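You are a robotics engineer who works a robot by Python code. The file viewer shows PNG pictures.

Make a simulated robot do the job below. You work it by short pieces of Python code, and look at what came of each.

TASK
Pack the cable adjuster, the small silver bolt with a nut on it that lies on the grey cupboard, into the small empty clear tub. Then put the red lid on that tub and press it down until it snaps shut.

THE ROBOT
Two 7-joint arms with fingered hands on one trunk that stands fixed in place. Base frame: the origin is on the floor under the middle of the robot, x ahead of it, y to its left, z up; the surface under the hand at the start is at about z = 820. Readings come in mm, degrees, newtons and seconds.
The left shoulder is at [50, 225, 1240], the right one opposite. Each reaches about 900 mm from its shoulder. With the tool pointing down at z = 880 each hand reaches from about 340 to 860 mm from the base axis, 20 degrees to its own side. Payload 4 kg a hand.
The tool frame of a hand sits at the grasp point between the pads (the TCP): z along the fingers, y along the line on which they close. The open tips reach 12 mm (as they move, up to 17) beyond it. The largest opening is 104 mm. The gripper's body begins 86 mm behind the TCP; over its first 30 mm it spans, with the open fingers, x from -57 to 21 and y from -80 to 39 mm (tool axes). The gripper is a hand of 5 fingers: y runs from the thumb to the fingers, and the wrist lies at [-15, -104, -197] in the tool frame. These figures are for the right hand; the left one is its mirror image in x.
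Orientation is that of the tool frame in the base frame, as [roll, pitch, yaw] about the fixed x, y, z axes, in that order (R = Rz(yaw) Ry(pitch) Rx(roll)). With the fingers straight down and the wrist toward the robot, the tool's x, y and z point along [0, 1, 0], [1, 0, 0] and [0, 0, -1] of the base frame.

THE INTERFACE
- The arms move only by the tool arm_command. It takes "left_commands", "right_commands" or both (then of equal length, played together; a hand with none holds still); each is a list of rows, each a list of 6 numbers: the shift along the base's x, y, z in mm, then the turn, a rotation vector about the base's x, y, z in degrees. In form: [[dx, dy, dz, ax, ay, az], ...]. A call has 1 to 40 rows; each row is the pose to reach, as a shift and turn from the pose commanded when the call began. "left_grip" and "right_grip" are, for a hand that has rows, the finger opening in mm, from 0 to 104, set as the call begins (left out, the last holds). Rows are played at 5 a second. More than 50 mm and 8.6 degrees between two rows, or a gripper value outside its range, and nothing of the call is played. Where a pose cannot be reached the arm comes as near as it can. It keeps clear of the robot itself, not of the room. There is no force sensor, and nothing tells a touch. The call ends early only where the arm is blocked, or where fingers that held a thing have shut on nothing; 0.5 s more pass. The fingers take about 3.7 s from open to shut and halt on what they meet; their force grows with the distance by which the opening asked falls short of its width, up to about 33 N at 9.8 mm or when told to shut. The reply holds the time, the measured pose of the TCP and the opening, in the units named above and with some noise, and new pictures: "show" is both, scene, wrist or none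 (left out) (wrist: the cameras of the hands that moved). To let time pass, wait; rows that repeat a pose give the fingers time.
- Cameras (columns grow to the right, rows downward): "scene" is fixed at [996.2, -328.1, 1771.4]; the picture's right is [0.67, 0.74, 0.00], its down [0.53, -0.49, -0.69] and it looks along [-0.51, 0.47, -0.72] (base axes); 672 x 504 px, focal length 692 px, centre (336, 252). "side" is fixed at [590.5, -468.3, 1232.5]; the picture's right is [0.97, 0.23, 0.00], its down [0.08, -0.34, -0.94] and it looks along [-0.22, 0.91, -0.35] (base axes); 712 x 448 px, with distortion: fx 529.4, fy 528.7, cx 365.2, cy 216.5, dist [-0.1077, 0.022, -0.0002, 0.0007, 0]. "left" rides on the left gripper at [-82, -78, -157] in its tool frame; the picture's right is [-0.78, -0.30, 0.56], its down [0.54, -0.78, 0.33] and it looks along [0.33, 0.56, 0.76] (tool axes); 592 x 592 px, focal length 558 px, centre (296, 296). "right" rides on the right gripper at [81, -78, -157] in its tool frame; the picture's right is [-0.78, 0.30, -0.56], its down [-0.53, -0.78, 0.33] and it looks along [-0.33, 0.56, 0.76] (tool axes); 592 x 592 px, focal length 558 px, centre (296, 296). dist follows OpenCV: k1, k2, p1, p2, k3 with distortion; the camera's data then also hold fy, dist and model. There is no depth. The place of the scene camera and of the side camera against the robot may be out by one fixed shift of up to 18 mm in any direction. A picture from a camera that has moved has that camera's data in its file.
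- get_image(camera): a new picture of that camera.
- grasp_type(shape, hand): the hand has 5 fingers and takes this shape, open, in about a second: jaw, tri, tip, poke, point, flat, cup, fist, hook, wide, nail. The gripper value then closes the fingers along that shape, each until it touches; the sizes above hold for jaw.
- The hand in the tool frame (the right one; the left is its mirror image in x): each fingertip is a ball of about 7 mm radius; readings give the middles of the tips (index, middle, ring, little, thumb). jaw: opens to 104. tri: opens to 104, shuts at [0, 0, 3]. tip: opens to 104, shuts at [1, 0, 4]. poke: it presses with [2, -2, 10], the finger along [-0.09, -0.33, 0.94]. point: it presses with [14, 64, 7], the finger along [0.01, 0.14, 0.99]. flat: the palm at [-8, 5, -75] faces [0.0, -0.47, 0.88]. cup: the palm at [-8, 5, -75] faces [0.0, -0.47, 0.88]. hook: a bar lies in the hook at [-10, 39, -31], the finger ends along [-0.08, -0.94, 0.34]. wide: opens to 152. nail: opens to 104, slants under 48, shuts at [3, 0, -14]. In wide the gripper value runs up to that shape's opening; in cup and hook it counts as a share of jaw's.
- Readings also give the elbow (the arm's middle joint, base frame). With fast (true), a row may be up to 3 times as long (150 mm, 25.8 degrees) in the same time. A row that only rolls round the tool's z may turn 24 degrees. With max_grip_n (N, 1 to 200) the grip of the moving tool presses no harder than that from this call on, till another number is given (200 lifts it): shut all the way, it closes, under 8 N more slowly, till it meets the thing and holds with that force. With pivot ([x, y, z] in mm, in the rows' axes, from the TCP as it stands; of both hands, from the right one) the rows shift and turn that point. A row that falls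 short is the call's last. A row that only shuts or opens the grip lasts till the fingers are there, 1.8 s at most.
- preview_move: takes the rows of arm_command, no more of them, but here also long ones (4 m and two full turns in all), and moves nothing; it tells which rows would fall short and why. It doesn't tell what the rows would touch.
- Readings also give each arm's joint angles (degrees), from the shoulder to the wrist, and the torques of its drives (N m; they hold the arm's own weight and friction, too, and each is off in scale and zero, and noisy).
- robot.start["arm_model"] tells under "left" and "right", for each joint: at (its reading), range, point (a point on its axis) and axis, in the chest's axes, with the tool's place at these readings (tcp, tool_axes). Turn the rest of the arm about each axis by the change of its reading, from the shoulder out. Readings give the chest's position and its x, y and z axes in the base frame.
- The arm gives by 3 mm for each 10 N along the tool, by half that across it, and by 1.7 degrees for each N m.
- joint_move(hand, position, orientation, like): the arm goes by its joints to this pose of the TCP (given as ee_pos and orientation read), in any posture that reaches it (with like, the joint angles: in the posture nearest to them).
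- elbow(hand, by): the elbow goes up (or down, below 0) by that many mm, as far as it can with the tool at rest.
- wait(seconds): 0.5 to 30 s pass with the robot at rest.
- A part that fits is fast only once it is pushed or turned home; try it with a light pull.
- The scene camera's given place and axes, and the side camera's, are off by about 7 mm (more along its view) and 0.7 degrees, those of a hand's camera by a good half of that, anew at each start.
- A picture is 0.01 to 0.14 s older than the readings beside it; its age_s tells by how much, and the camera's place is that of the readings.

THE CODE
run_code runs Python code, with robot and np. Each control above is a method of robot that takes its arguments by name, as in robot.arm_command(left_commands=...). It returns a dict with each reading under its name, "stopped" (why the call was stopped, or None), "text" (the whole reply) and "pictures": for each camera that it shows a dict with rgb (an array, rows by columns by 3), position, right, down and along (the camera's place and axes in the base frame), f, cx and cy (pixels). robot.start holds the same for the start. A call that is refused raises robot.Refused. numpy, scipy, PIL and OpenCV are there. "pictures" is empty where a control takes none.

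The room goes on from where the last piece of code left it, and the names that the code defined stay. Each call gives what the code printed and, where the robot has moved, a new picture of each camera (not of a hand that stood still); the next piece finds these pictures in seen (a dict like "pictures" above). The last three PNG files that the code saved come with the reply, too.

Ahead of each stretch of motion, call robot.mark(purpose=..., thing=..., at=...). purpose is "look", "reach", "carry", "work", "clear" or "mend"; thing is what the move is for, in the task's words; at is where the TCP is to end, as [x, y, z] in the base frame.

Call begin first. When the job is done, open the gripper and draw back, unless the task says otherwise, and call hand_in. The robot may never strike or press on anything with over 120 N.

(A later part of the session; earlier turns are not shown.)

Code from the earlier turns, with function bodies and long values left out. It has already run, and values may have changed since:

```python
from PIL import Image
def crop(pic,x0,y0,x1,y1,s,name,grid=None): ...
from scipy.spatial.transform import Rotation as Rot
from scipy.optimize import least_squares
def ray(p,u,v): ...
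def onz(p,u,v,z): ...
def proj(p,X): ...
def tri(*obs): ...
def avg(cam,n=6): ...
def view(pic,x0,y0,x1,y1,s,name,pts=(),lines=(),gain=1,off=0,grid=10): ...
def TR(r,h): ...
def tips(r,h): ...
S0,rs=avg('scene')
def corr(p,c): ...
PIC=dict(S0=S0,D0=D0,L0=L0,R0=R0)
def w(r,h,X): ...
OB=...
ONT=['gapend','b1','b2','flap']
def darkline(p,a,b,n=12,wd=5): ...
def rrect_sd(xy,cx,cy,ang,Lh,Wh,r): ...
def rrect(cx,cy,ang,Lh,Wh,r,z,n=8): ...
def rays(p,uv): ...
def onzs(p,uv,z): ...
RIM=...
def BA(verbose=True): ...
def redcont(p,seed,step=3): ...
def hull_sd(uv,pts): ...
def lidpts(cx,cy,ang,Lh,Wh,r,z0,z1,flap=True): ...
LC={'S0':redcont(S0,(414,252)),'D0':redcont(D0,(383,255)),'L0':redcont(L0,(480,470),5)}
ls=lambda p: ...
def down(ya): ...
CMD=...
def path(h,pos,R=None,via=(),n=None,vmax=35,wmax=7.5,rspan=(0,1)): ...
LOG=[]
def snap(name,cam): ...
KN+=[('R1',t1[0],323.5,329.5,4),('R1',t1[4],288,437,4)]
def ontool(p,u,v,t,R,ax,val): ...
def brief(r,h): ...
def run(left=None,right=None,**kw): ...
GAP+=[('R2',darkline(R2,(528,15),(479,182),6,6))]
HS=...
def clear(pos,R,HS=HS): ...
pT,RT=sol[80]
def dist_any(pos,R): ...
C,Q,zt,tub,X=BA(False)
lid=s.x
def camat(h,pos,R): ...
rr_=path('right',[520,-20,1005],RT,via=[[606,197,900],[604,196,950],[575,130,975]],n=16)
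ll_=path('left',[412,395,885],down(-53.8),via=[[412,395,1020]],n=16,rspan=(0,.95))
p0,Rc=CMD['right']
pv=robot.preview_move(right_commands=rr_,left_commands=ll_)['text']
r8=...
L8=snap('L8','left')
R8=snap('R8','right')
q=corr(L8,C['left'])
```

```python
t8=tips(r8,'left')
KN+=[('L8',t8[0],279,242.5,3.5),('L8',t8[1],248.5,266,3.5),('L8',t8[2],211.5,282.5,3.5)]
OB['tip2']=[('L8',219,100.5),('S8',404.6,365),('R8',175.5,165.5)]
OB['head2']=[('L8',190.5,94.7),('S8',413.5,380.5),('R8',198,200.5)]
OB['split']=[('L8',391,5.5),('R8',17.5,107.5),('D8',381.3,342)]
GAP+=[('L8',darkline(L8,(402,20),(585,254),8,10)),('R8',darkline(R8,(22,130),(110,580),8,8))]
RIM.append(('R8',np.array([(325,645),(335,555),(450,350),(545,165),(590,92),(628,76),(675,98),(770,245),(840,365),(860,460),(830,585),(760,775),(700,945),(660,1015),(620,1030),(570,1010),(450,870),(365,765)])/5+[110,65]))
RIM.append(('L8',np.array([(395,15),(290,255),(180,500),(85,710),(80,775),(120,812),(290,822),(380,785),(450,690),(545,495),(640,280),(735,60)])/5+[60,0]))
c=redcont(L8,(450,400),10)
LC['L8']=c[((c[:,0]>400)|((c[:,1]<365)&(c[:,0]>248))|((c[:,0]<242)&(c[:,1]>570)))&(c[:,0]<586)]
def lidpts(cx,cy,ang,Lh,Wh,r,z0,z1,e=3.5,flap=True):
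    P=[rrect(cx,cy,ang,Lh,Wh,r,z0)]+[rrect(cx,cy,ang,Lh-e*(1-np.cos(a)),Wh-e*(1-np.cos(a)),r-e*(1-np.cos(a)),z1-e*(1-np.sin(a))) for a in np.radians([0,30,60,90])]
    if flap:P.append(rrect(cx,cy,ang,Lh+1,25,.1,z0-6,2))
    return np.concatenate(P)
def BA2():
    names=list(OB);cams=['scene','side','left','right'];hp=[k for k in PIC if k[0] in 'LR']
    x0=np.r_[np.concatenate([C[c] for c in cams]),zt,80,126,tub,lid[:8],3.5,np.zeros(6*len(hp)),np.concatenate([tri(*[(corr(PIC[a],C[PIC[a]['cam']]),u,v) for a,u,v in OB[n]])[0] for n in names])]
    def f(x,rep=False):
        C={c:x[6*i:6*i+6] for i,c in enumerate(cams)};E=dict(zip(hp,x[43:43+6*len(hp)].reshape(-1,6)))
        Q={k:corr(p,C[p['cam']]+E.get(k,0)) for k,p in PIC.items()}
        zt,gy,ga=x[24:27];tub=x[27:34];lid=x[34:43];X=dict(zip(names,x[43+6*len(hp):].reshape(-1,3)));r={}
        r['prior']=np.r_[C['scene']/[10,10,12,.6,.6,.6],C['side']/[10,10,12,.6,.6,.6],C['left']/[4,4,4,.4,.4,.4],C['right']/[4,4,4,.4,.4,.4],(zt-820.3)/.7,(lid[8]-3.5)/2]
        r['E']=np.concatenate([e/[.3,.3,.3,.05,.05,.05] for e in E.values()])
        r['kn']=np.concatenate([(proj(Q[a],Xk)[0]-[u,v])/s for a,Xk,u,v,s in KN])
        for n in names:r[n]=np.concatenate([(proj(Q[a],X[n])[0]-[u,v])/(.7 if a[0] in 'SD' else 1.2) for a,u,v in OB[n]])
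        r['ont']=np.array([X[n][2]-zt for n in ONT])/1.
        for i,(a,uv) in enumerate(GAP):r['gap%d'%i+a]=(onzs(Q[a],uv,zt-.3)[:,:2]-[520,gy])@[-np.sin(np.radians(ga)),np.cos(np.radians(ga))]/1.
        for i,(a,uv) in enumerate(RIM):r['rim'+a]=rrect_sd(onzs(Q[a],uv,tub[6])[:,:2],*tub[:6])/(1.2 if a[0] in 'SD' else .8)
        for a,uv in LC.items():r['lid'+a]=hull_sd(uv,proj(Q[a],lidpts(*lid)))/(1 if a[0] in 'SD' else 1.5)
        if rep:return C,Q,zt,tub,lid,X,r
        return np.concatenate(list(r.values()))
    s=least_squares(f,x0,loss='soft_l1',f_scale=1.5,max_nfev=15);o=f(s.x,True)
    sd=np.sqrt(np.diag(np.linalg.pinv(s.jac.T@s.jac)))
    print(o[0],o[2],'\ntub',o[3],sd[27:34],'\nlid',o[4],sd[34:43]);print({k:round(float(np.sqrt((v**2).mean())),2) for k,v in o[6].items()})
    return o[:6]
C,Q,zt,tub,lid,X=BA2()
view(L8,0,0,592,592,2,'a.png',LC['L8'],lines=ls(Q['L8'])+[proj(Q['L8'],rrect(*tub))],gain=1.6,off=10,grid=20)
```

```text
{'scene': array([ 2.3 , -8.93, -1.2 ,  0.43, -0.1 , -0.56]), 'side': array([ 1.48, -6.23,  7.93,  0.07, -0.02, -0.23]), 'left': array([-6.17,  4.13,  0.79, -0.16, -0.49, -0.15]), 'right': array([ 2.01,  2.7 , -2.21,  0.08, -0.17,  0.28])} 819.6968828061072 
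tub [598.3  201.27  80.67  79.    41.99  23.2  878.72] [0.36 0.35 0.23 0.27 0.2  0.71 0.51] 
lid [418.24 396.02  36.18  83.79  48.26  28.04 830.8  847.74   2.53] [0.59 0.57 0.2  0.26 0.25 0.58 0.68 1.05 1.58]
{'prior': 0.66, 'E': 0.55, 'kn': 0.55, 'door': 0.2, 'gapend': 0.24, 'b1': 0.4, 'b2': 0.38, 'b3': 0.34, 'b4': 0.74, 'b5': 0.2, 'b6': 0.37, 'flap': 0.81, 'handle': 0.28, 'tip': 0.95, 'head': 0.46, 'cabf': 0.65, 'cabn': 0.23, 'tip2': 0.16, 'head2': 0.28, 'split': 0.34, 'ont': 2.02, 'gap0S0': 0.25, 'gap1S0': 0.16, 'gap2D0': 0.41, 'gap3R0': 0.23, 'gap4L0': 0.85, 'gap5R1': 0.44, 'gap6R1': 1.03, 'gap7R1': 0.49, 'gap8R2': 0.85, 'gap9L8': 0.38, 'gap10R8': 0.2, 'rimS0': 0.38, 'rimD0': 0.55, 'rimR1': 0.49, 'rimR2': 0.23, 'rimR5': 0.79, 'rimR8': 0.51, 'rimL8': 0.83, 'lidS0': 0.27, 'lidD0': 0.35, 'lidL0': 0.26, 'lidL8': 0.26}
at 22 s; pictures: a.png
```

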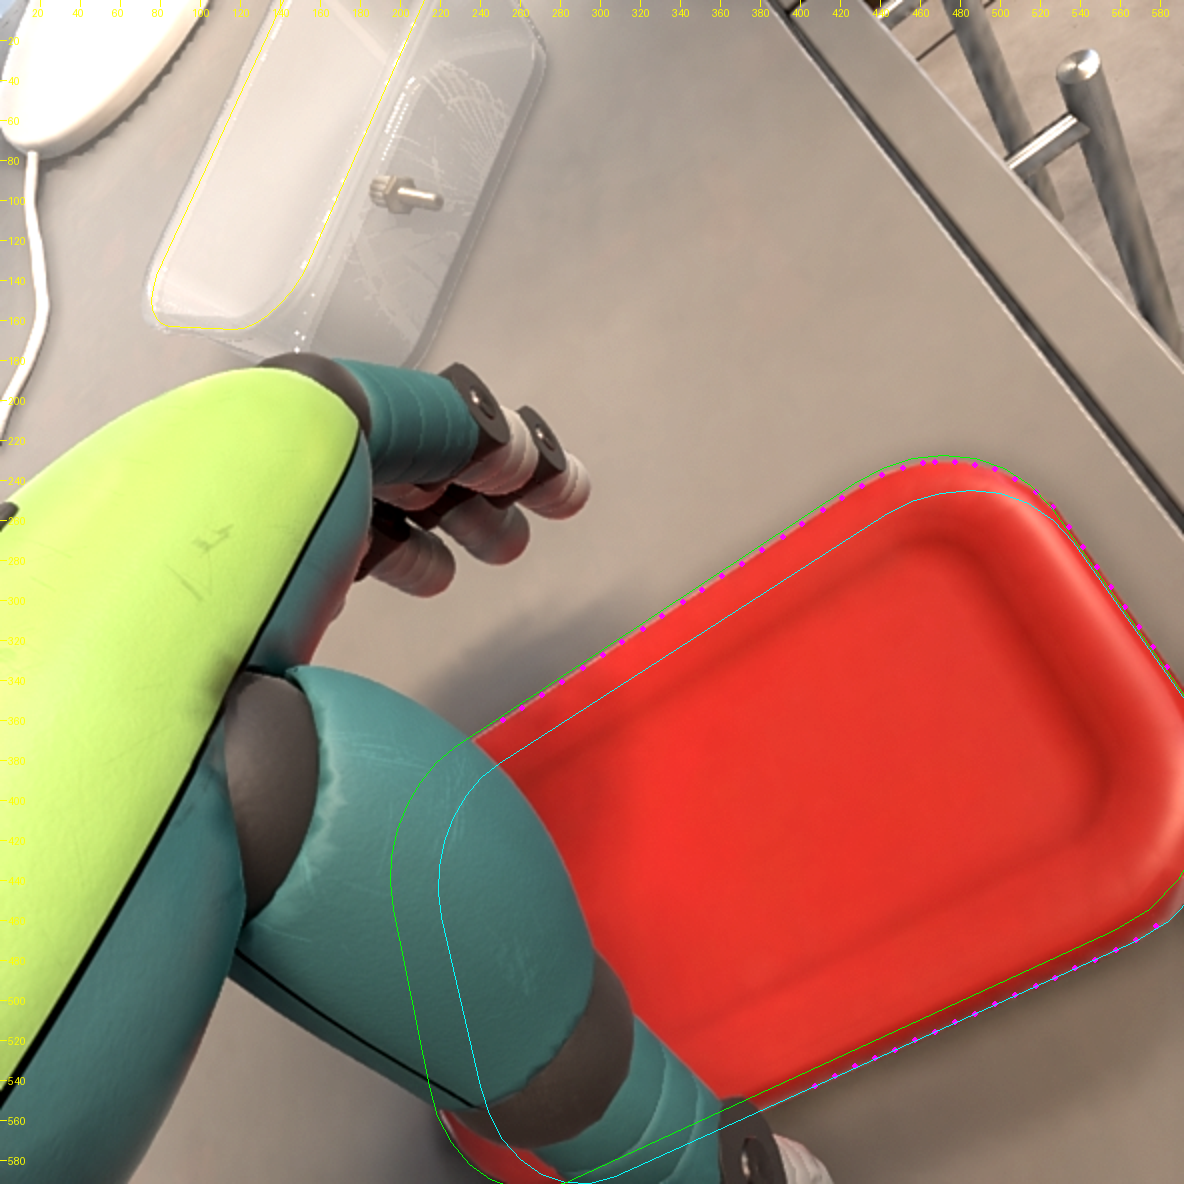

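```python
ONT.remove('flap')
C,Q,zt,tub,lid,X=BA2();print(X['flap'])
g=np.r_[lid[:2]-4*np.array([np.cos(np.radians(lid[2])),np.sin(np.radians(lid[2]))]),(lid[6]+lid[7])/2+1]
print(g)
robot.mark(purpose='reach',thing='red lid',at=g.round(1).tolist())
r9=run(left=path('left',g,down(lid[2]-90),vmax=14))
if r9['stopped'] is None and np.linalg.norm(np.array(r9['left_ee_pos'])-g)<3:
    L9=snap('L9','left')
    r10=run(left=[[0,0,0,0,0,0]],left_grip=80,max_grip_n=15)
```

```text
{'scene': array([  4.42, -10.89,  -0.31,   0.34,  -0.22,  -0.54]), 'side': array([ 1.83, -6.56,  8.54,  0.05, -0.05, -0.22]), 'left': array([-6.75,  3.6 ,  0.7 , -0.15, -0.37, -0.17]), 'right': array([ 2.45,  2.64, -2.31,  0.08, -0.22,  0.26])} 819.9260472681163 
tub [598.11 200.94  80.74  78.82  41.92  23.23 879.16] [0.36 0.34 0.23 0.27 0.2  0.71 0.49] 
lid [418.36 395.17  36.16  83.71  48.37  28.14 831.5  848.32   3.17] [0.58 0.55 0.2  0.26 0.24 0.58 0.67 1.03 1.53]
{'prior': 0.65, 'E': 0.5, 'kn': 0.56, 'door': 0.0, 'gapend': 0.3, 'b1': 0.72, 'b2': 1.06, 'b3': 0.23, 'b4': 0.56, 'b5': 0.01, 'b6': 0.37, 'flap': 0.35, 'handle': 0.25, 'tip': 0.91, 'head': 0.46, 'cabf': 0.73, 'cabn': 0.07, 'tip2': 0.16, 'head2': 0.22, 'split': 0.27, 'ont': 0.48, 'gap0S0': 0.14, 'gap1S0': 0.24, 'gap2D0': 0.28, 'gap3R0': 0.24, 'gap4L0': 0.86, 'gap5R1': 0.42, 'gap6R1': 1.04, 'gap7R1': 0.42, 'gap8R2': 0.84, 'gap9L8': 0.26, 'gap10R8': 0.26, 'rimS0': 0.37, 'rimD0': 0.53, 'rimR1': 0.45, 'rimR2': 0.25, 'rimR5': 0.82, 'rimR8': 0.52, 'rimL8': 0.83, 'lidS0': 0.26, 'lidD0': 0.36, 'lidL0': 0.24, 'lidL8': 0.23}
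[365.09 325.58 822.07]
[415.14 392.81 840.91]
{'ee_pos': [416.8, 390.2, 841.0], 'orientation': [179.9, 0.1, 36.2], 'gripper_width': 115.6, 'shape': 'wide', 'fingertips': [[-6.0, 63.5, -0.8], [11.0, 64.8, 1.7], [27.6, 66.4, -3.7], [42.5, 60.0, -21.0], [0.0, -66.2, -1.2]], 'joint angles': [-9.3, 56.2, 3.6, 102.5, 84.2, -65.6, -51.6], 'joint torques': [6.22, 11.81, 5.67, 5.22, 0.58, 0.47, 0.05], 'elbow': [37.2, 516.0, 1045.2]} None 23.3
cmd [415.13 392.81 840.91] [-180.      0.     36.16]
at 23 s; pictures: scene, left, side
```

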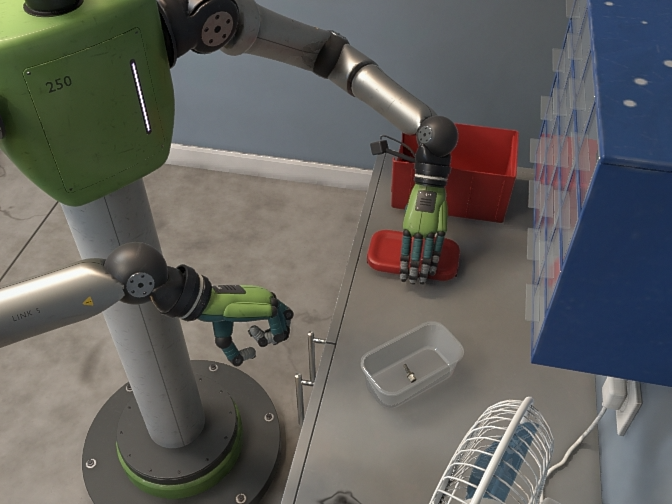

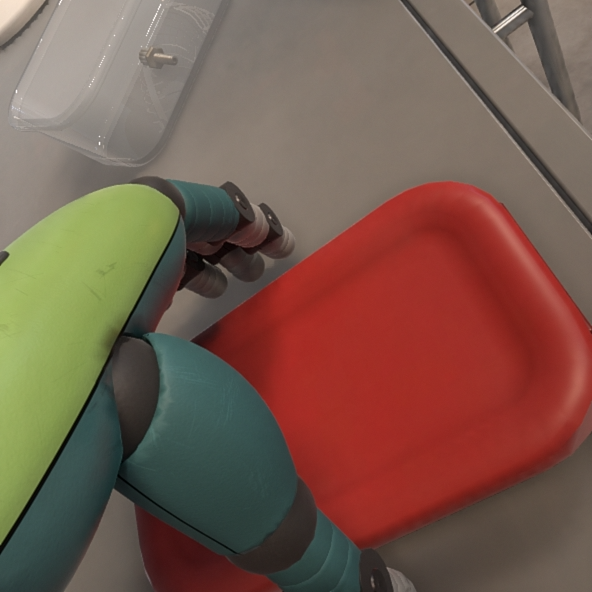

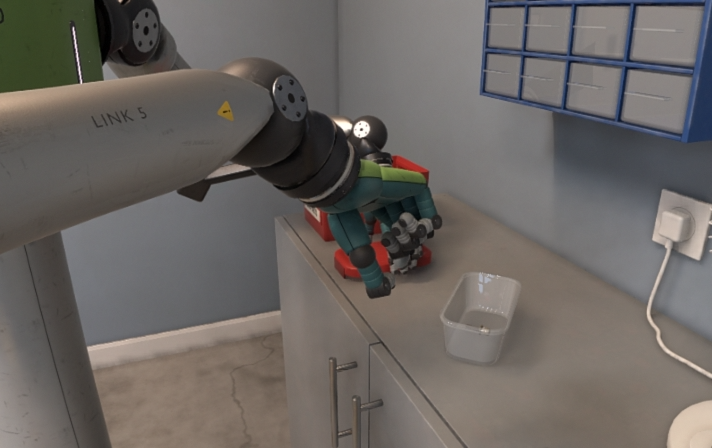

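```python
L9=snap('L9','left');S9=snap('S9','scene')
dif=np.abs(S9['rgb'].astype(int)-S0['rgb'].astype(int)).clip(0,60)*4
Image.fromarray(dif.astype(np.uint8)[100:450,330:560]).resize((690,1050)).save('a.png')
robot.mark(purpose='reach',thing='red lid',at=g.round(1).tolist())
r10=run(left=[[-1.5,2.2,0,0,0,0]],left_grip=80,max_grip_n=15)
```

```text
{'ee_pos': [414.9, 395.2, 839.8], 'orientation': [179.9, 0.0, 36.2], 'gripper_width': 98.3, 'shape': 'wide', 'fingertips': [[-5.6, 53.1, 3.5], [10.7, 53.5, 3.1], [28.5, 53.1, -0.1], [42.8, 46.1, -14.7], [0.4, -58.4, 2.1]], 'joint angles': [-10.1, 56.3, 4.2, 102.4, 84.6, -65.5, -52.2], 'joint torques': [7.03, 11.97, 5.41, 4.8, 0.71, 0.38, 0.0], 'elbow': [35.7, 516.2, 1047.7]} None 24.0
cmd [413.63 395.01 840.91] [-180.      0.     36.16]
at 24 s; pictures: scene, left, side, a.png
```

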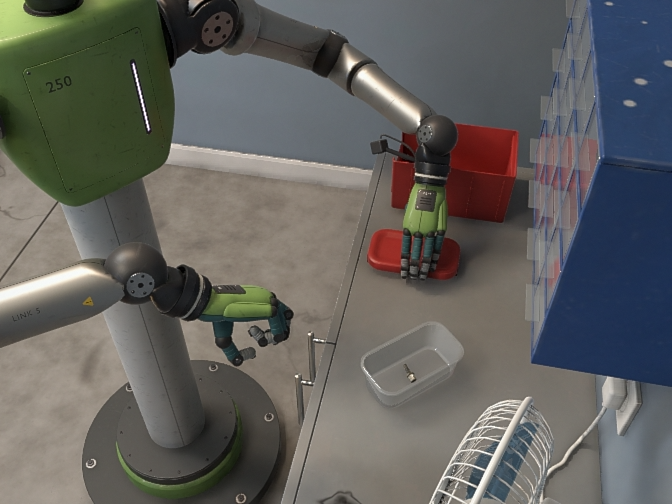

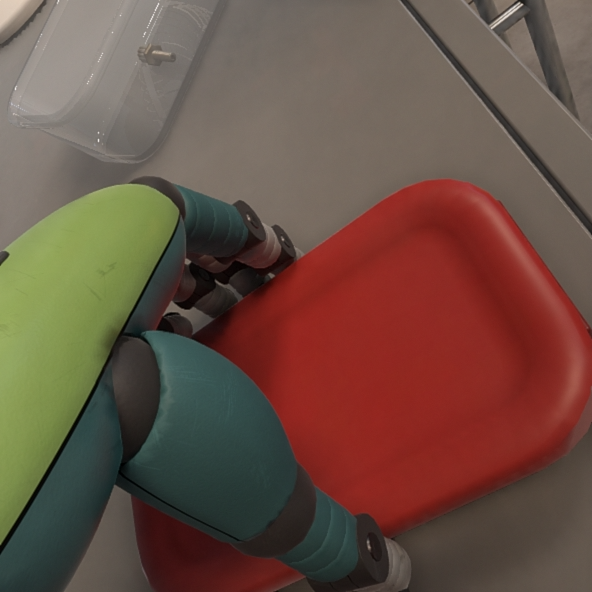

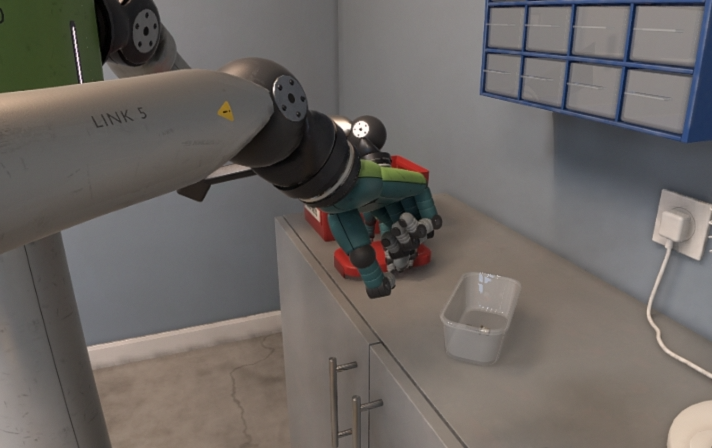

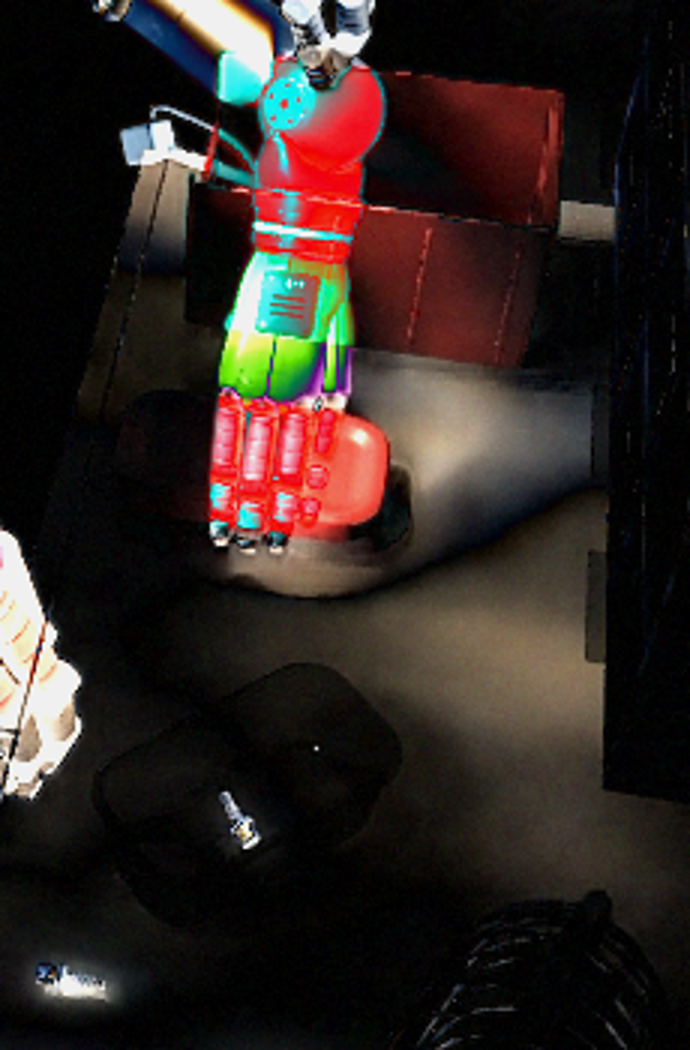

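```python
L10=snap('L10','left')
rows=path('left',[595.7,198.6,912],down(tub[2]-90),via=[[414,395,890],[430,375,940],[570,225,945]],n=19,rspan=(.2,1))
p0,Rc=CMD['left']
for q in rows:print(np.round(p0+q[:3]),q[5])
pv=robot.preview_move(left_commands=rows)['text'];print(pv)
if 'every row' in pv:
    robot.mark(purpose='carry',thing='red lid',at=[596,198.6,885])
    r11=run(left=rows)
```

```text
[414. 395. 848.] 0.0
[414. 394. 859.] 0.0
[415. 393. 872.] 0.0
[419. 390. 887.] 0.218
[425. 382. 902.] 1.675
[435. 371. 914.] 3.73
[448. 356. 923.] 6.34
[463. 340. 929.] 9.436
[479. 323. 934.] 12.93
[495. 306. 937.] 16.719
[511. 289. 938.] 20.683
[526. 272. 938.] 24.698
[541. 256. 937.] 28.636
[555. 242. 935.] 32.375
[567. 229. 931.] 35.798
[577. 218. 927.] 38.803
[585. 209. 922.] 41.306
[592. 203. 917.] 43.244
[596. 199. 912.] 44.579
every row is in reach
left fingertips at the last pose, as now bent (base frame): [[648.0, 183.0, 909.0], [650.0, 200.0, 909.0], [653.0, 216.0, 912.0], [649.0, 231.0, 926.0], [539.0, 207.0, 910.0]]
{'ee_pos': [422.2, 383.2, 898.0], 'orientation': [-180.0, 0.0, 37.1], 'gripper_width': 81.4, 'shape': 'wide', 'fingertips': [[-6.4, 47.5, 4.4], [11.5, 46.5, 3.8], [27.7, 48.4, 0.1], [41.5, 45.0, -12.8], [0.4, -46.2, 3.3]], 'joint angles': [-7.8, 60.1, 6.4, 107.8, 85.9, -68.7, -43.9], 'joint torques': [6.99, 11.59, 5.98, 3.93, 0.43, 0.52, 0.01], 'elbow': [45.2, 531.2, 1065.9]} stopped in row 5 (left hand): the held thing left the tool; the commanded pose is now the measured one 25.3
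cmd [595.7 198.6 912. ] [180.    -0.    80.74]
t: 25.3
left_ee_pos: [422.2, 383.2, 898.0]
left_orientation: [-180.0, 0.0, 37.1]
left_gripper_width: 81.4
left_shape: wide
left_fingertips: [[-6.4, 47.5, 4.4], [11.5, 46.5, 3.8], [27.7, 48.4, 0.1], [41.5, 45.0, -12.8], [0.4, -46.2, 3.3]]
left_joint angles: [-7.8, 60.1, 6.4, 107.8, 85.9, -68.7, -43.9]
left_joint torques: [6.99, 11.59, 5.98, 3.93, 0.43, 0.52, 0.01]
left_elbow: [45.2, 531.2, 1065.9]
right_ee_pos: [519.4, -18.1, 1005.3]
right_orientation: [173.7, 24.6, 168.5]
right_gripper_width: 22.6
right_shape: nail
right_fingertips: [[3.1, 18.4, -13.8], [-9.2, -3.8, -48.1], [-25.0, -7.1, -54.7], [-35.2, -8.3, -62.8], [1.9, -19.9, -15.7]]
right_joint angles: [77.9, 41.2, -86.2, 115.1, 59.8, -44.8, -6.4]
right_joint torques: [20.37, -0.37, 3.43, 0.11, -0.61, 1.32, 0.28]
right_elbow: [318.8, -441.1, 1184.8]
left joints allow a turn about the tool's z of: [160.0, -120.0]
chest position: [0.4, 0.1, 1240.7]
chest axes: [[1.0, 0.0, 0.0], [0.0, 1.0, 0.0], [0.0, 0.0, 1.0]]
stopped in row 5 (left hand): the held thing left the tool; the commanded pose is now the measured one
at 25 s; pictures: scene, left, side
```

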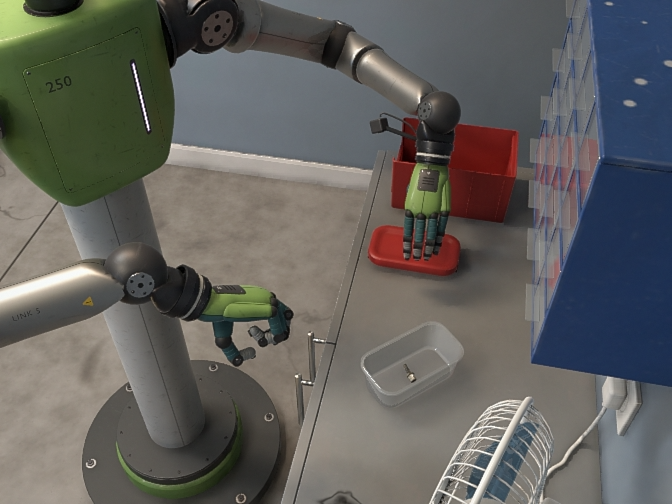

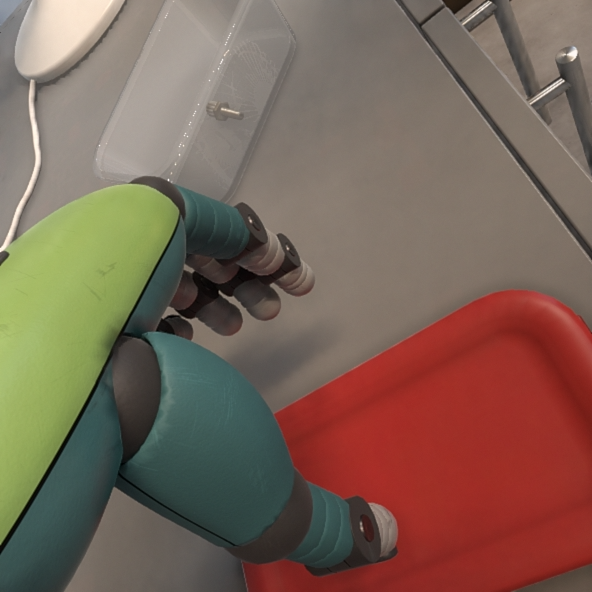

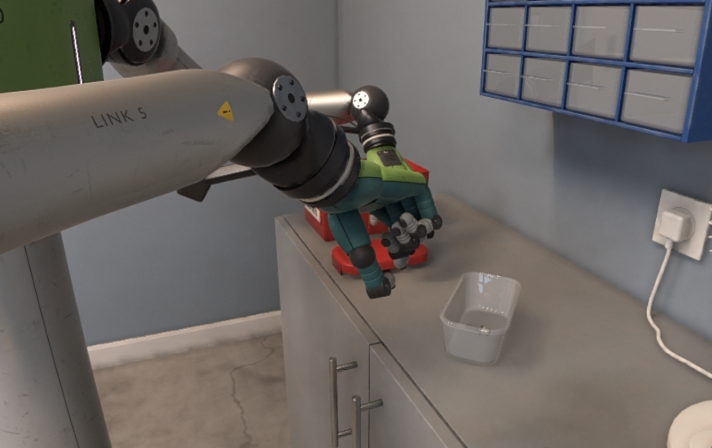

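```python
CMD['left']=(np.array(r11['left_ee_pos']),Rot.from_euler('xyz',r11['left_orientation'],degrees=True))
L11=snap('L11','left');S11=snap('S11','scene');D11=snap('D11','side')
for k in('L9','L10','L11','S11','D11'):Q[k]=corr(PIC[k],C[PIC[k]['cam']])
LM=lidpts(0,0,0,*lid[3:6],lid[6]-lid[7],0,lid[8])
def lidT(x): return Rot.from_euler('xyz',x[3:6],degrees=True)
def lidfit(obs,x0,prior=None,thr=(25,6,2)):
    x=np.array(x0,float)
    for th in thr:
        use=[(p,uv[np.abs(hull_sd(uv,proj(p,lidT(x).apply(LM)+x[:3])))<th]) for p,uv in obs]
        def f(x):
            r=[hull_sd(uv,proj(p,lidT(x).apply(LM)+x[:3])) for p,uv in use]
            if prior is not None:r.append((x-x0)/prior)
            return np.concatenate(r)
        s=least_squares(f,x,loss='soft_l1',f_scale=.5);x=s.x
    print('lid',x,'n',[len(u) for _,u in use],'rms',np.abs(s.fun).mean().round(2),'sd',np.sqrt(np.diag(np.linalg.pinv(s.jac.T@s.jac))));return x,use
def lidlines(p,x):return [proj(p,lidT(x).apply(rrect(0,0,0,*lid[3:6],z))+x[:3]) for z in(lid[6]-lid[7],0)]
x0=np.array([lid[0],lid[1],lid[7],0,0,lid[2]])
for k,r in(('L9',r9),('L10',r10),('L11',r11)):
    c=redcont(PIC[k],(450,400),8)
    x,use=lidfit([(Q[k],c)],x0,prior=np.array([20,20,20,10,10,10]));t,R=TR(r,'left');print(k,'in tool',R.T@(x[:3]-t))
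x11,_=lidfit([(Q['L11'],redcont(L11,(450,400),8)),(Q['S11'],redcont(S11,(385,250),3))],x,prior=np.array([20,20,20,10,10,10]),thr=(3,1.5))
view(L10,140,190,330,370,5,'a.png',proj(Q['L10'],tips(r10,'left')),gain=2.2)
view(L10,280,470,440,592,6,'b.png',proj(Q['L10'],tips(r10,'left')),gain=2.2)
view(D11,325,225,445,290,8,'c.png',lines=lidlines(Q['D11'],x11),gain=1.6)
```

```text
lid [418.87 394.53 845.47  -3.68  -0.13  36.07] n [75] rms 0.22 sd [0.36 0.2  1.87 2.79 0.43 0.24]
L9 in tool [ 4.22 -2.27 -4.48]
lid [416.49 398.47 846.04  -2.91  -0.38  35.88] n [72] rms 0.27 sd [0.37 0.18 2.   2.84 0.5  0.27]
L10 in tool [ 3.21 -1.68 -6.24]
lid [410.98 403.93 848.6    0.3   -0.06  35.55] n [52] rms 0.16 sd [0.99 0.57 0.4  2.7  1.1  0.55]
L11 in tool [  3.56 -23.3   49.4 ]
lid [410.72 404.23 848.64  -0.63  -0.22  35.67] n [51, 66] rms 0.19 sd [0.22 0.19 0.23 0.58 0.29 0.18]
at 25 s; pictures: a.png, b.png, c.png
```

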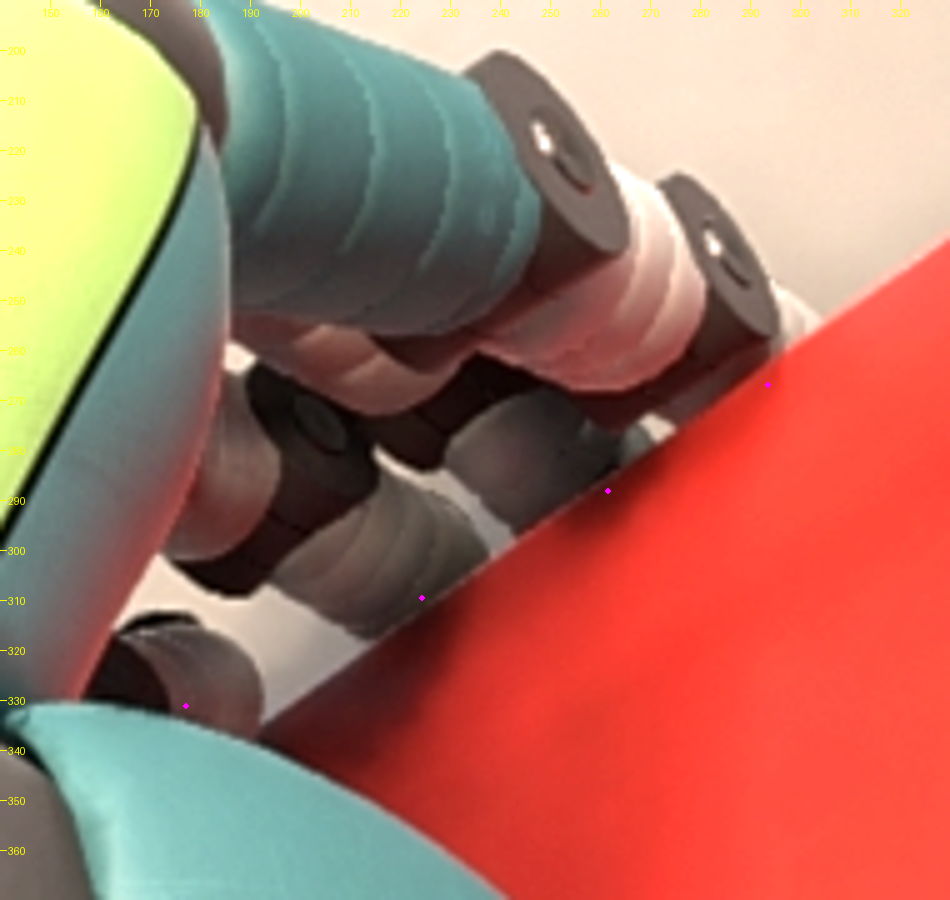

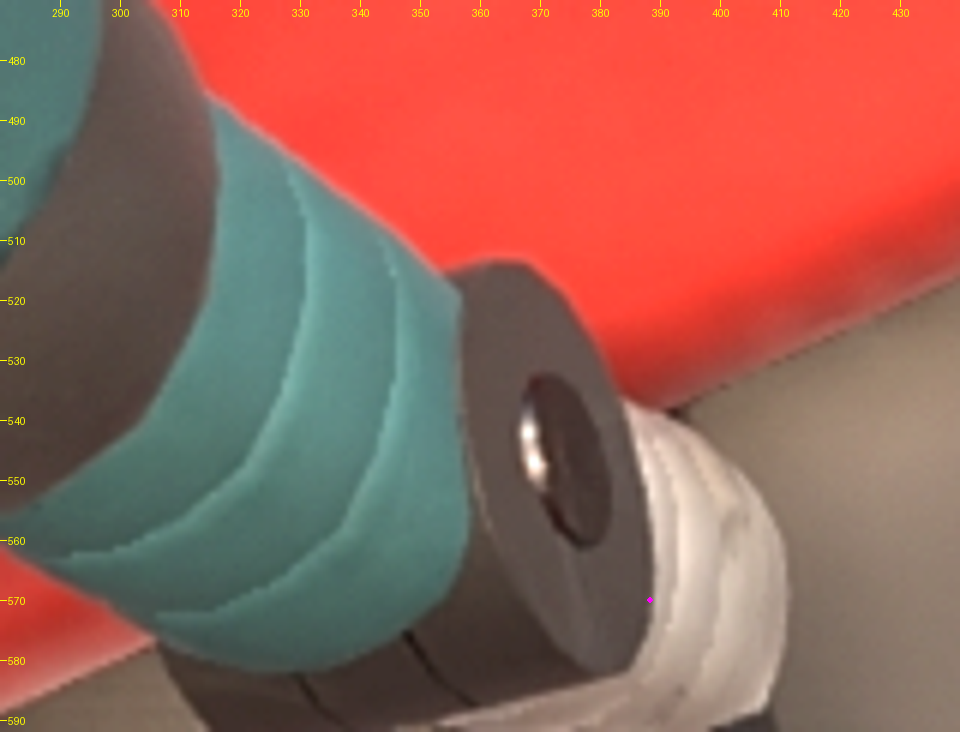

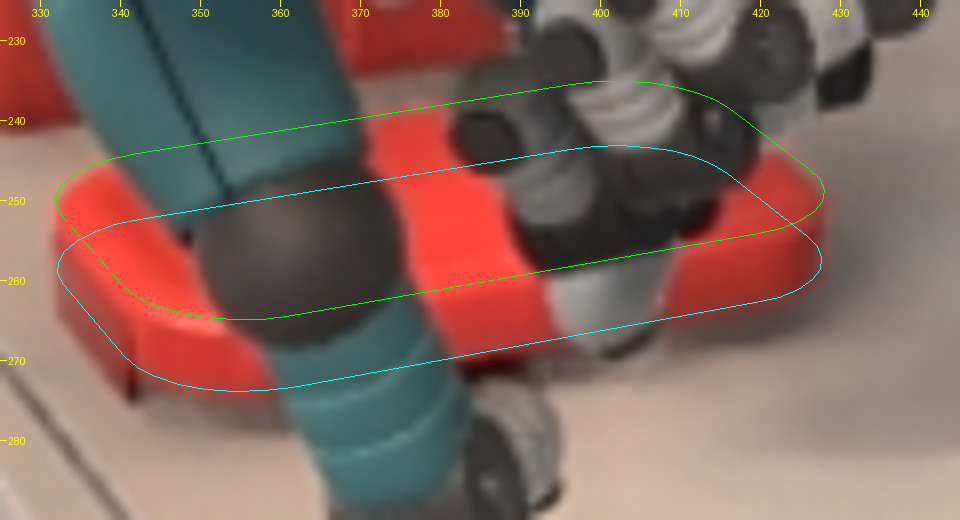

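```python
def run(left=None,right=None,**kw):
    a={}
    if left:a['left_commands']=left
    if right:a['right_commands']=right
    r=robot.arm_command(**a,**kw)
    for h,rows in(('left',left),('right',right)):
        if rows:
            CMD[h]=(CMD[h][0]+rows[-1][:3],Rot.from_rotvec(rows[-1][3:],degrees=True)*CMD[h][1])
            if r['stopped']:CMD[h]=(np.array(r[h+'_ee_pos']),Rot.from_euler('xyz',r[h+'_orientation'],degrees=True))
            brief(r,h);print('cmd',CMD[h][0],CMD[h][1].as_euler('xyz',degrees=True))
    LOG.append(r);return r
TILT=Rot.from_rotvec([-3.5,0,0],degrees=True)
Rg=down(35.7-90)*TILT
g=np.r_[(x11[:3]-down(35.7-90).apply([4,0,0]))[:2],840.3];print(g)
rows=path('left',g,Rg,via=[[g[0],g[1],885],[g[0],g[1],865]],n=9,rspan=(0,.6))
print(np.round(np.array(rows)[:,:3]+CMD['left'][0],1))
robot.mark(purpose='mend',thing='red lid',at=g.round(1).tolist())
r12=run(left=rows,left_grip=116)
```

```text
[407.47 401.9  840.3 ]
[[420.1 385.8 896. ]
 [417.  389.9 892.3]
 [413.4 394.4 886.3]
 [410.3 398.3 878.1]
 [408.5 400.6 868.4]
 [407.7 401.6 858.9]
 [407.5 401.8 850.5]
 [407.5 401.9 844.2]
 [407.5 401.9 840.3]]
{'ee_pos': [407.0, 401.3, 839.8], 'orientation': [176.4, 0.0, 35.8], 'gripper_width': 118.3, 'shape': 'wide', 'fingertips': [[-6.3, 63.9, -0.6], [11.3, 64.7, 1.1], [28.1, 65.0, -2.8], [41.9, 61.4, -22.1], [-0.5, -65.8, -2.3]], 'joint angles': [-13.8, 54.6, 8.9, 101.1, 88.6, -65.3, -58.0], 'joint torques': [5.2, 12.19, 5.59, 5.25, 0.8, 0.39, 0.03], 'elbow': [22.2, 513.5, 1038.9]} None 27.6
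cmd [407.47 401.9  840.3 ] [176.5  -0.   35.7]
at 28 s; pictures: scene, left, side
```

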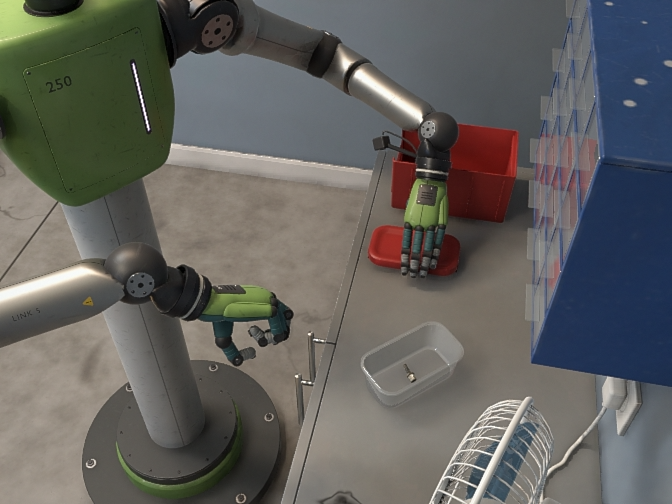

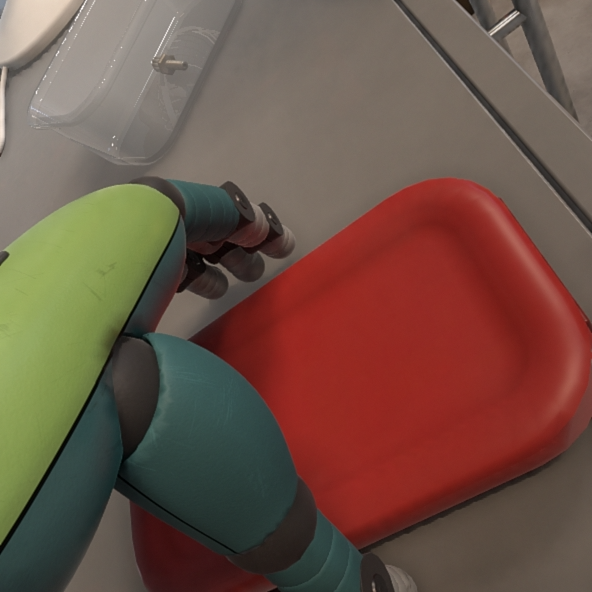

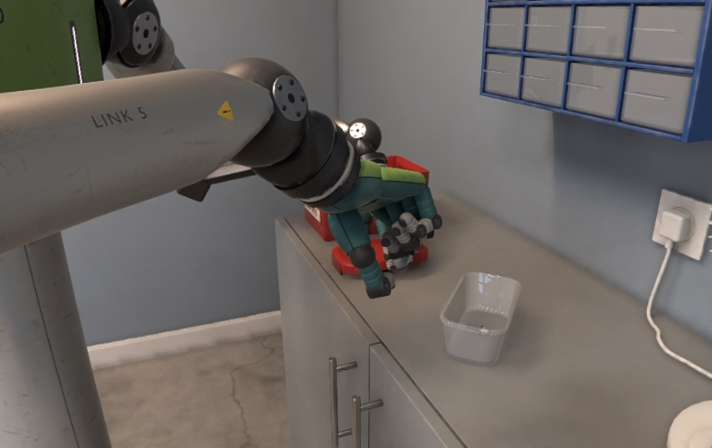

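```python
L12=snap('L12','left')
robot.mark(purpose='mend',thing='red lid',at=g.round(1).tolist())
r13=run(left=[[0,0,0,0,0,0]],left_grip=78,max_grip_n=20)
r14=robot.wait(seconds=0.6);brief(r14,'left')
L14=snap('L14','left');S14=snap('S14','scene')
for k in('L12','L14','S14'):Q[k]=corr(PIC[k],C[PIC[k]['cam']])
for k,r in(('L12',r12),('L14',r14)):
    x,use=lidfit([(Q[k],redcont(PIC[k],(450,400),8))],x11,prior=np.array([20,20,20,10,10,10]));t,R=TR(r,'left');print(k,'in tool',R.T@(x[:3]-t))
view(L14,140,190,330,370,5,'a.png',proj(Q['L14'],tips(r14,'left')),gain=2.2)
view(S14,358,210,472,290,9,'b.png',lines=lidlines(Q['S14'],x11),gain=1.6)
```

```text
{'ee_pos': [407.6, 401.9, 838.9], 'orientation': [176.4, 0.1, 35.8], 'gripper_width': 93.1, 'shape': 'wide', 'fingertips': [[-5.1, 54.7, 5.0], [11.9, 53.8, 3.5], [27.9, 53.3, 0.1], [43.3, 48.7, -15.8], [-0.8, -55.5, 3.0]], 'joint angles': [-13.7, 54.7, 8.9, 101.1, 88.6, -65.4, -57.9], 'joint torques': [5.85, 11.6, 4.83, 4.36, 0.48, 0.4, 0.02], 'elbow': [22.2, 513.5, 1038.9]} None 28.9
cmd [407.47 401.9  840.3 ] [176.5  -0.   35.7]
{'ee_pos': [407.6, 401.8, 838.8], 'orientation': [176.4, 0.1, 35.8], 'gripper_width': 93.0, 'shape': 'wide', 'fingertips': [[-6.1, 54.0, 4.1], [11.9, 53.8, 3.5], [27.4, 54.4, 0.1], [42.8, 47.9, -16.0], [0.2, -54.9, 3.6]], 'joint angles': [-13.8, 54.7, 9.0, 101.1, 88.6, -65.3, -57.9], 'joint torques': [4.7, 11.68, 5.52, 4.86, 0.53, 0.33, -0.06], 'elbow': [22.2, 513.5, 1038.9]} None 29.5
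lid [410.13 405.95 851.4    3.78  -0.1   35.42] n [90] rms 0.33 sd [0.29 0.36 1.91 1.62 0.37 0.21]
L12 in tool [  5.26  -1.21 -11.7 ]
lid [409.55 404.32 845.69  -2.04  -0.16  36.09] n [83] rms 0.4 sd [0.25 0.4  3.04 3.23 0.44 0.28]
L14 in tool [ 3.05 -0.47 -6.94]
at 29 s; pictures: scene, left, side, a.png, b.png
```

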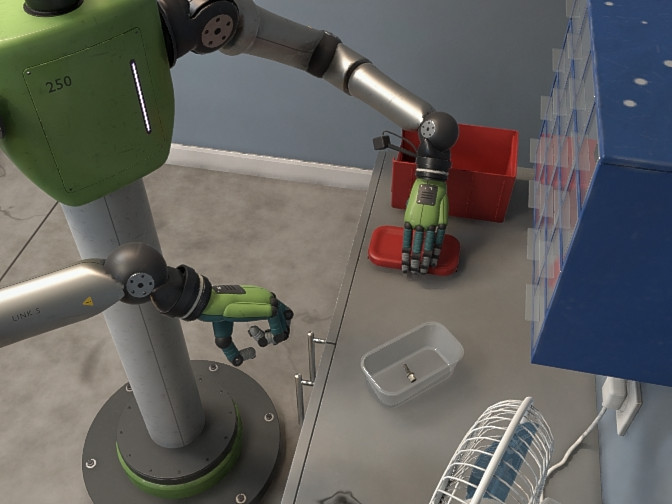

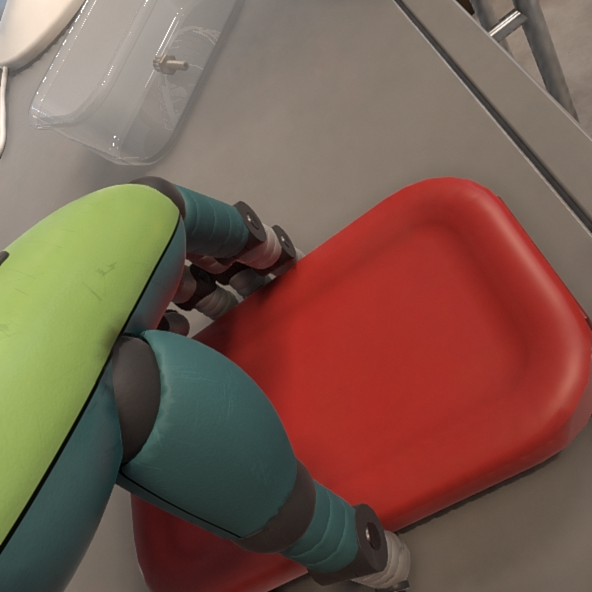

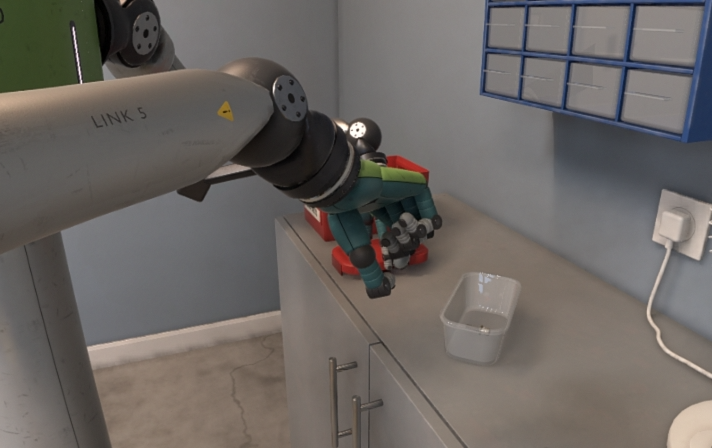

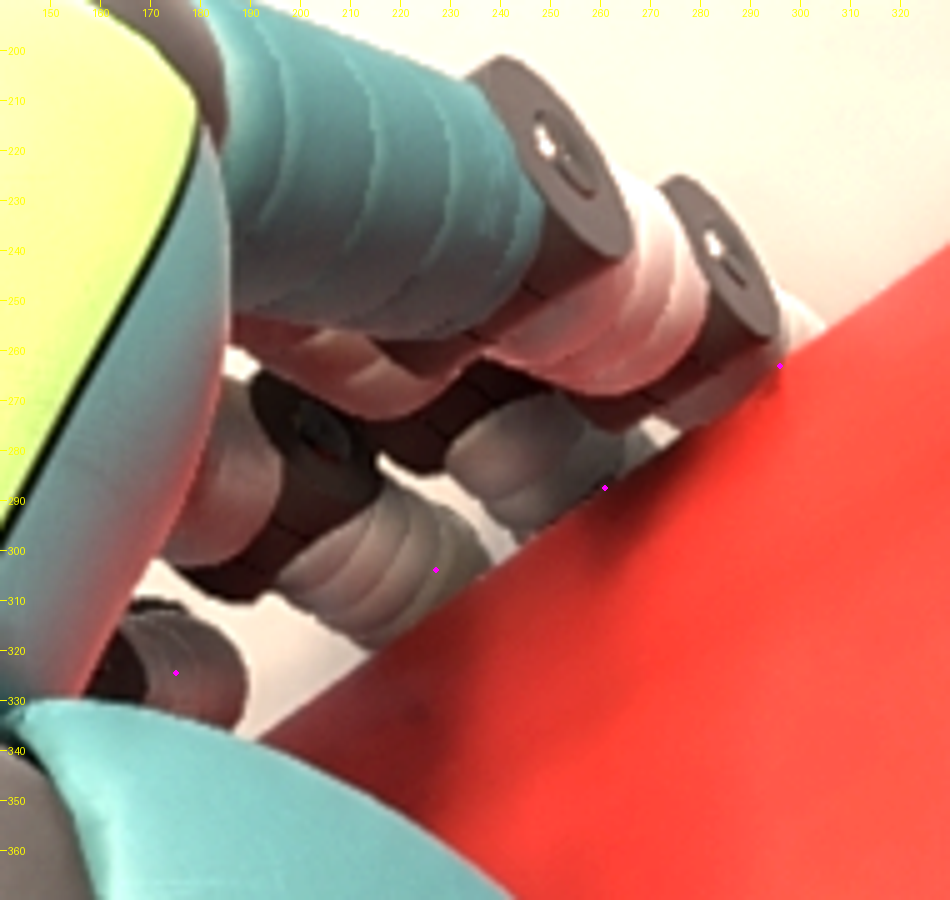

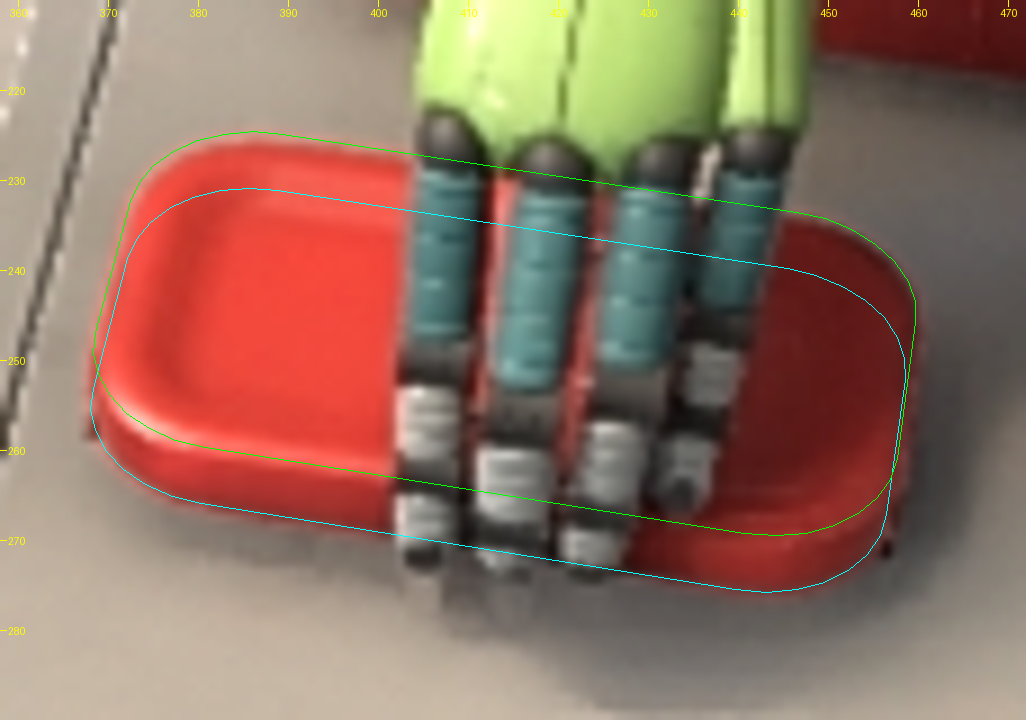

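```python
robot.mark(purpose='carry',thing='red lid',at=[597,198,885])
r15=run(left=[[0,0,z,0,0,0] for z in(3,8,15,24)])
L15=snap('L15','left');S15=snap('S15','scene');D15=snap('D15','side')
Image.fromarray((np.abs(L15['rgb'].astype(int)-L14['rgb'].astype(int)).clip(0,60)*4).astype(np.uint8)).save('a.png')
view(D15,320,210,445,290,8,'b.png',gain=1.8)
```

```text
{'ee_pos': [407.5, 401.5, 862.9], 'orientation': [176.4, 0.1, 35.8], 'gripper_width': 93.1, 'shape': 'wide', 'fingertips': [[-6.1, 54.0, 4.1], [10.8, 52.8, 3.8], [27.5, 52.3, -0.7], [42.8, 47.9, -16.0], [0.2, -54.9, 3.6]], 'joint angles': [-14.5, 56.4, 11.3, 103.6, 89.6, -66.6, -55.4], 'joint torques': [5.72, 11.98, 5.8, 4.42, 0.73, 0.39, 0.05], 'elbow': [24.4, 520.5, 1050.5]} None 30.5
cmd [407.47 401.9  864.3 ] [176.5  -0.   35.7]
at 31 s; pictures: scene, left, side, a.png, b.png
```

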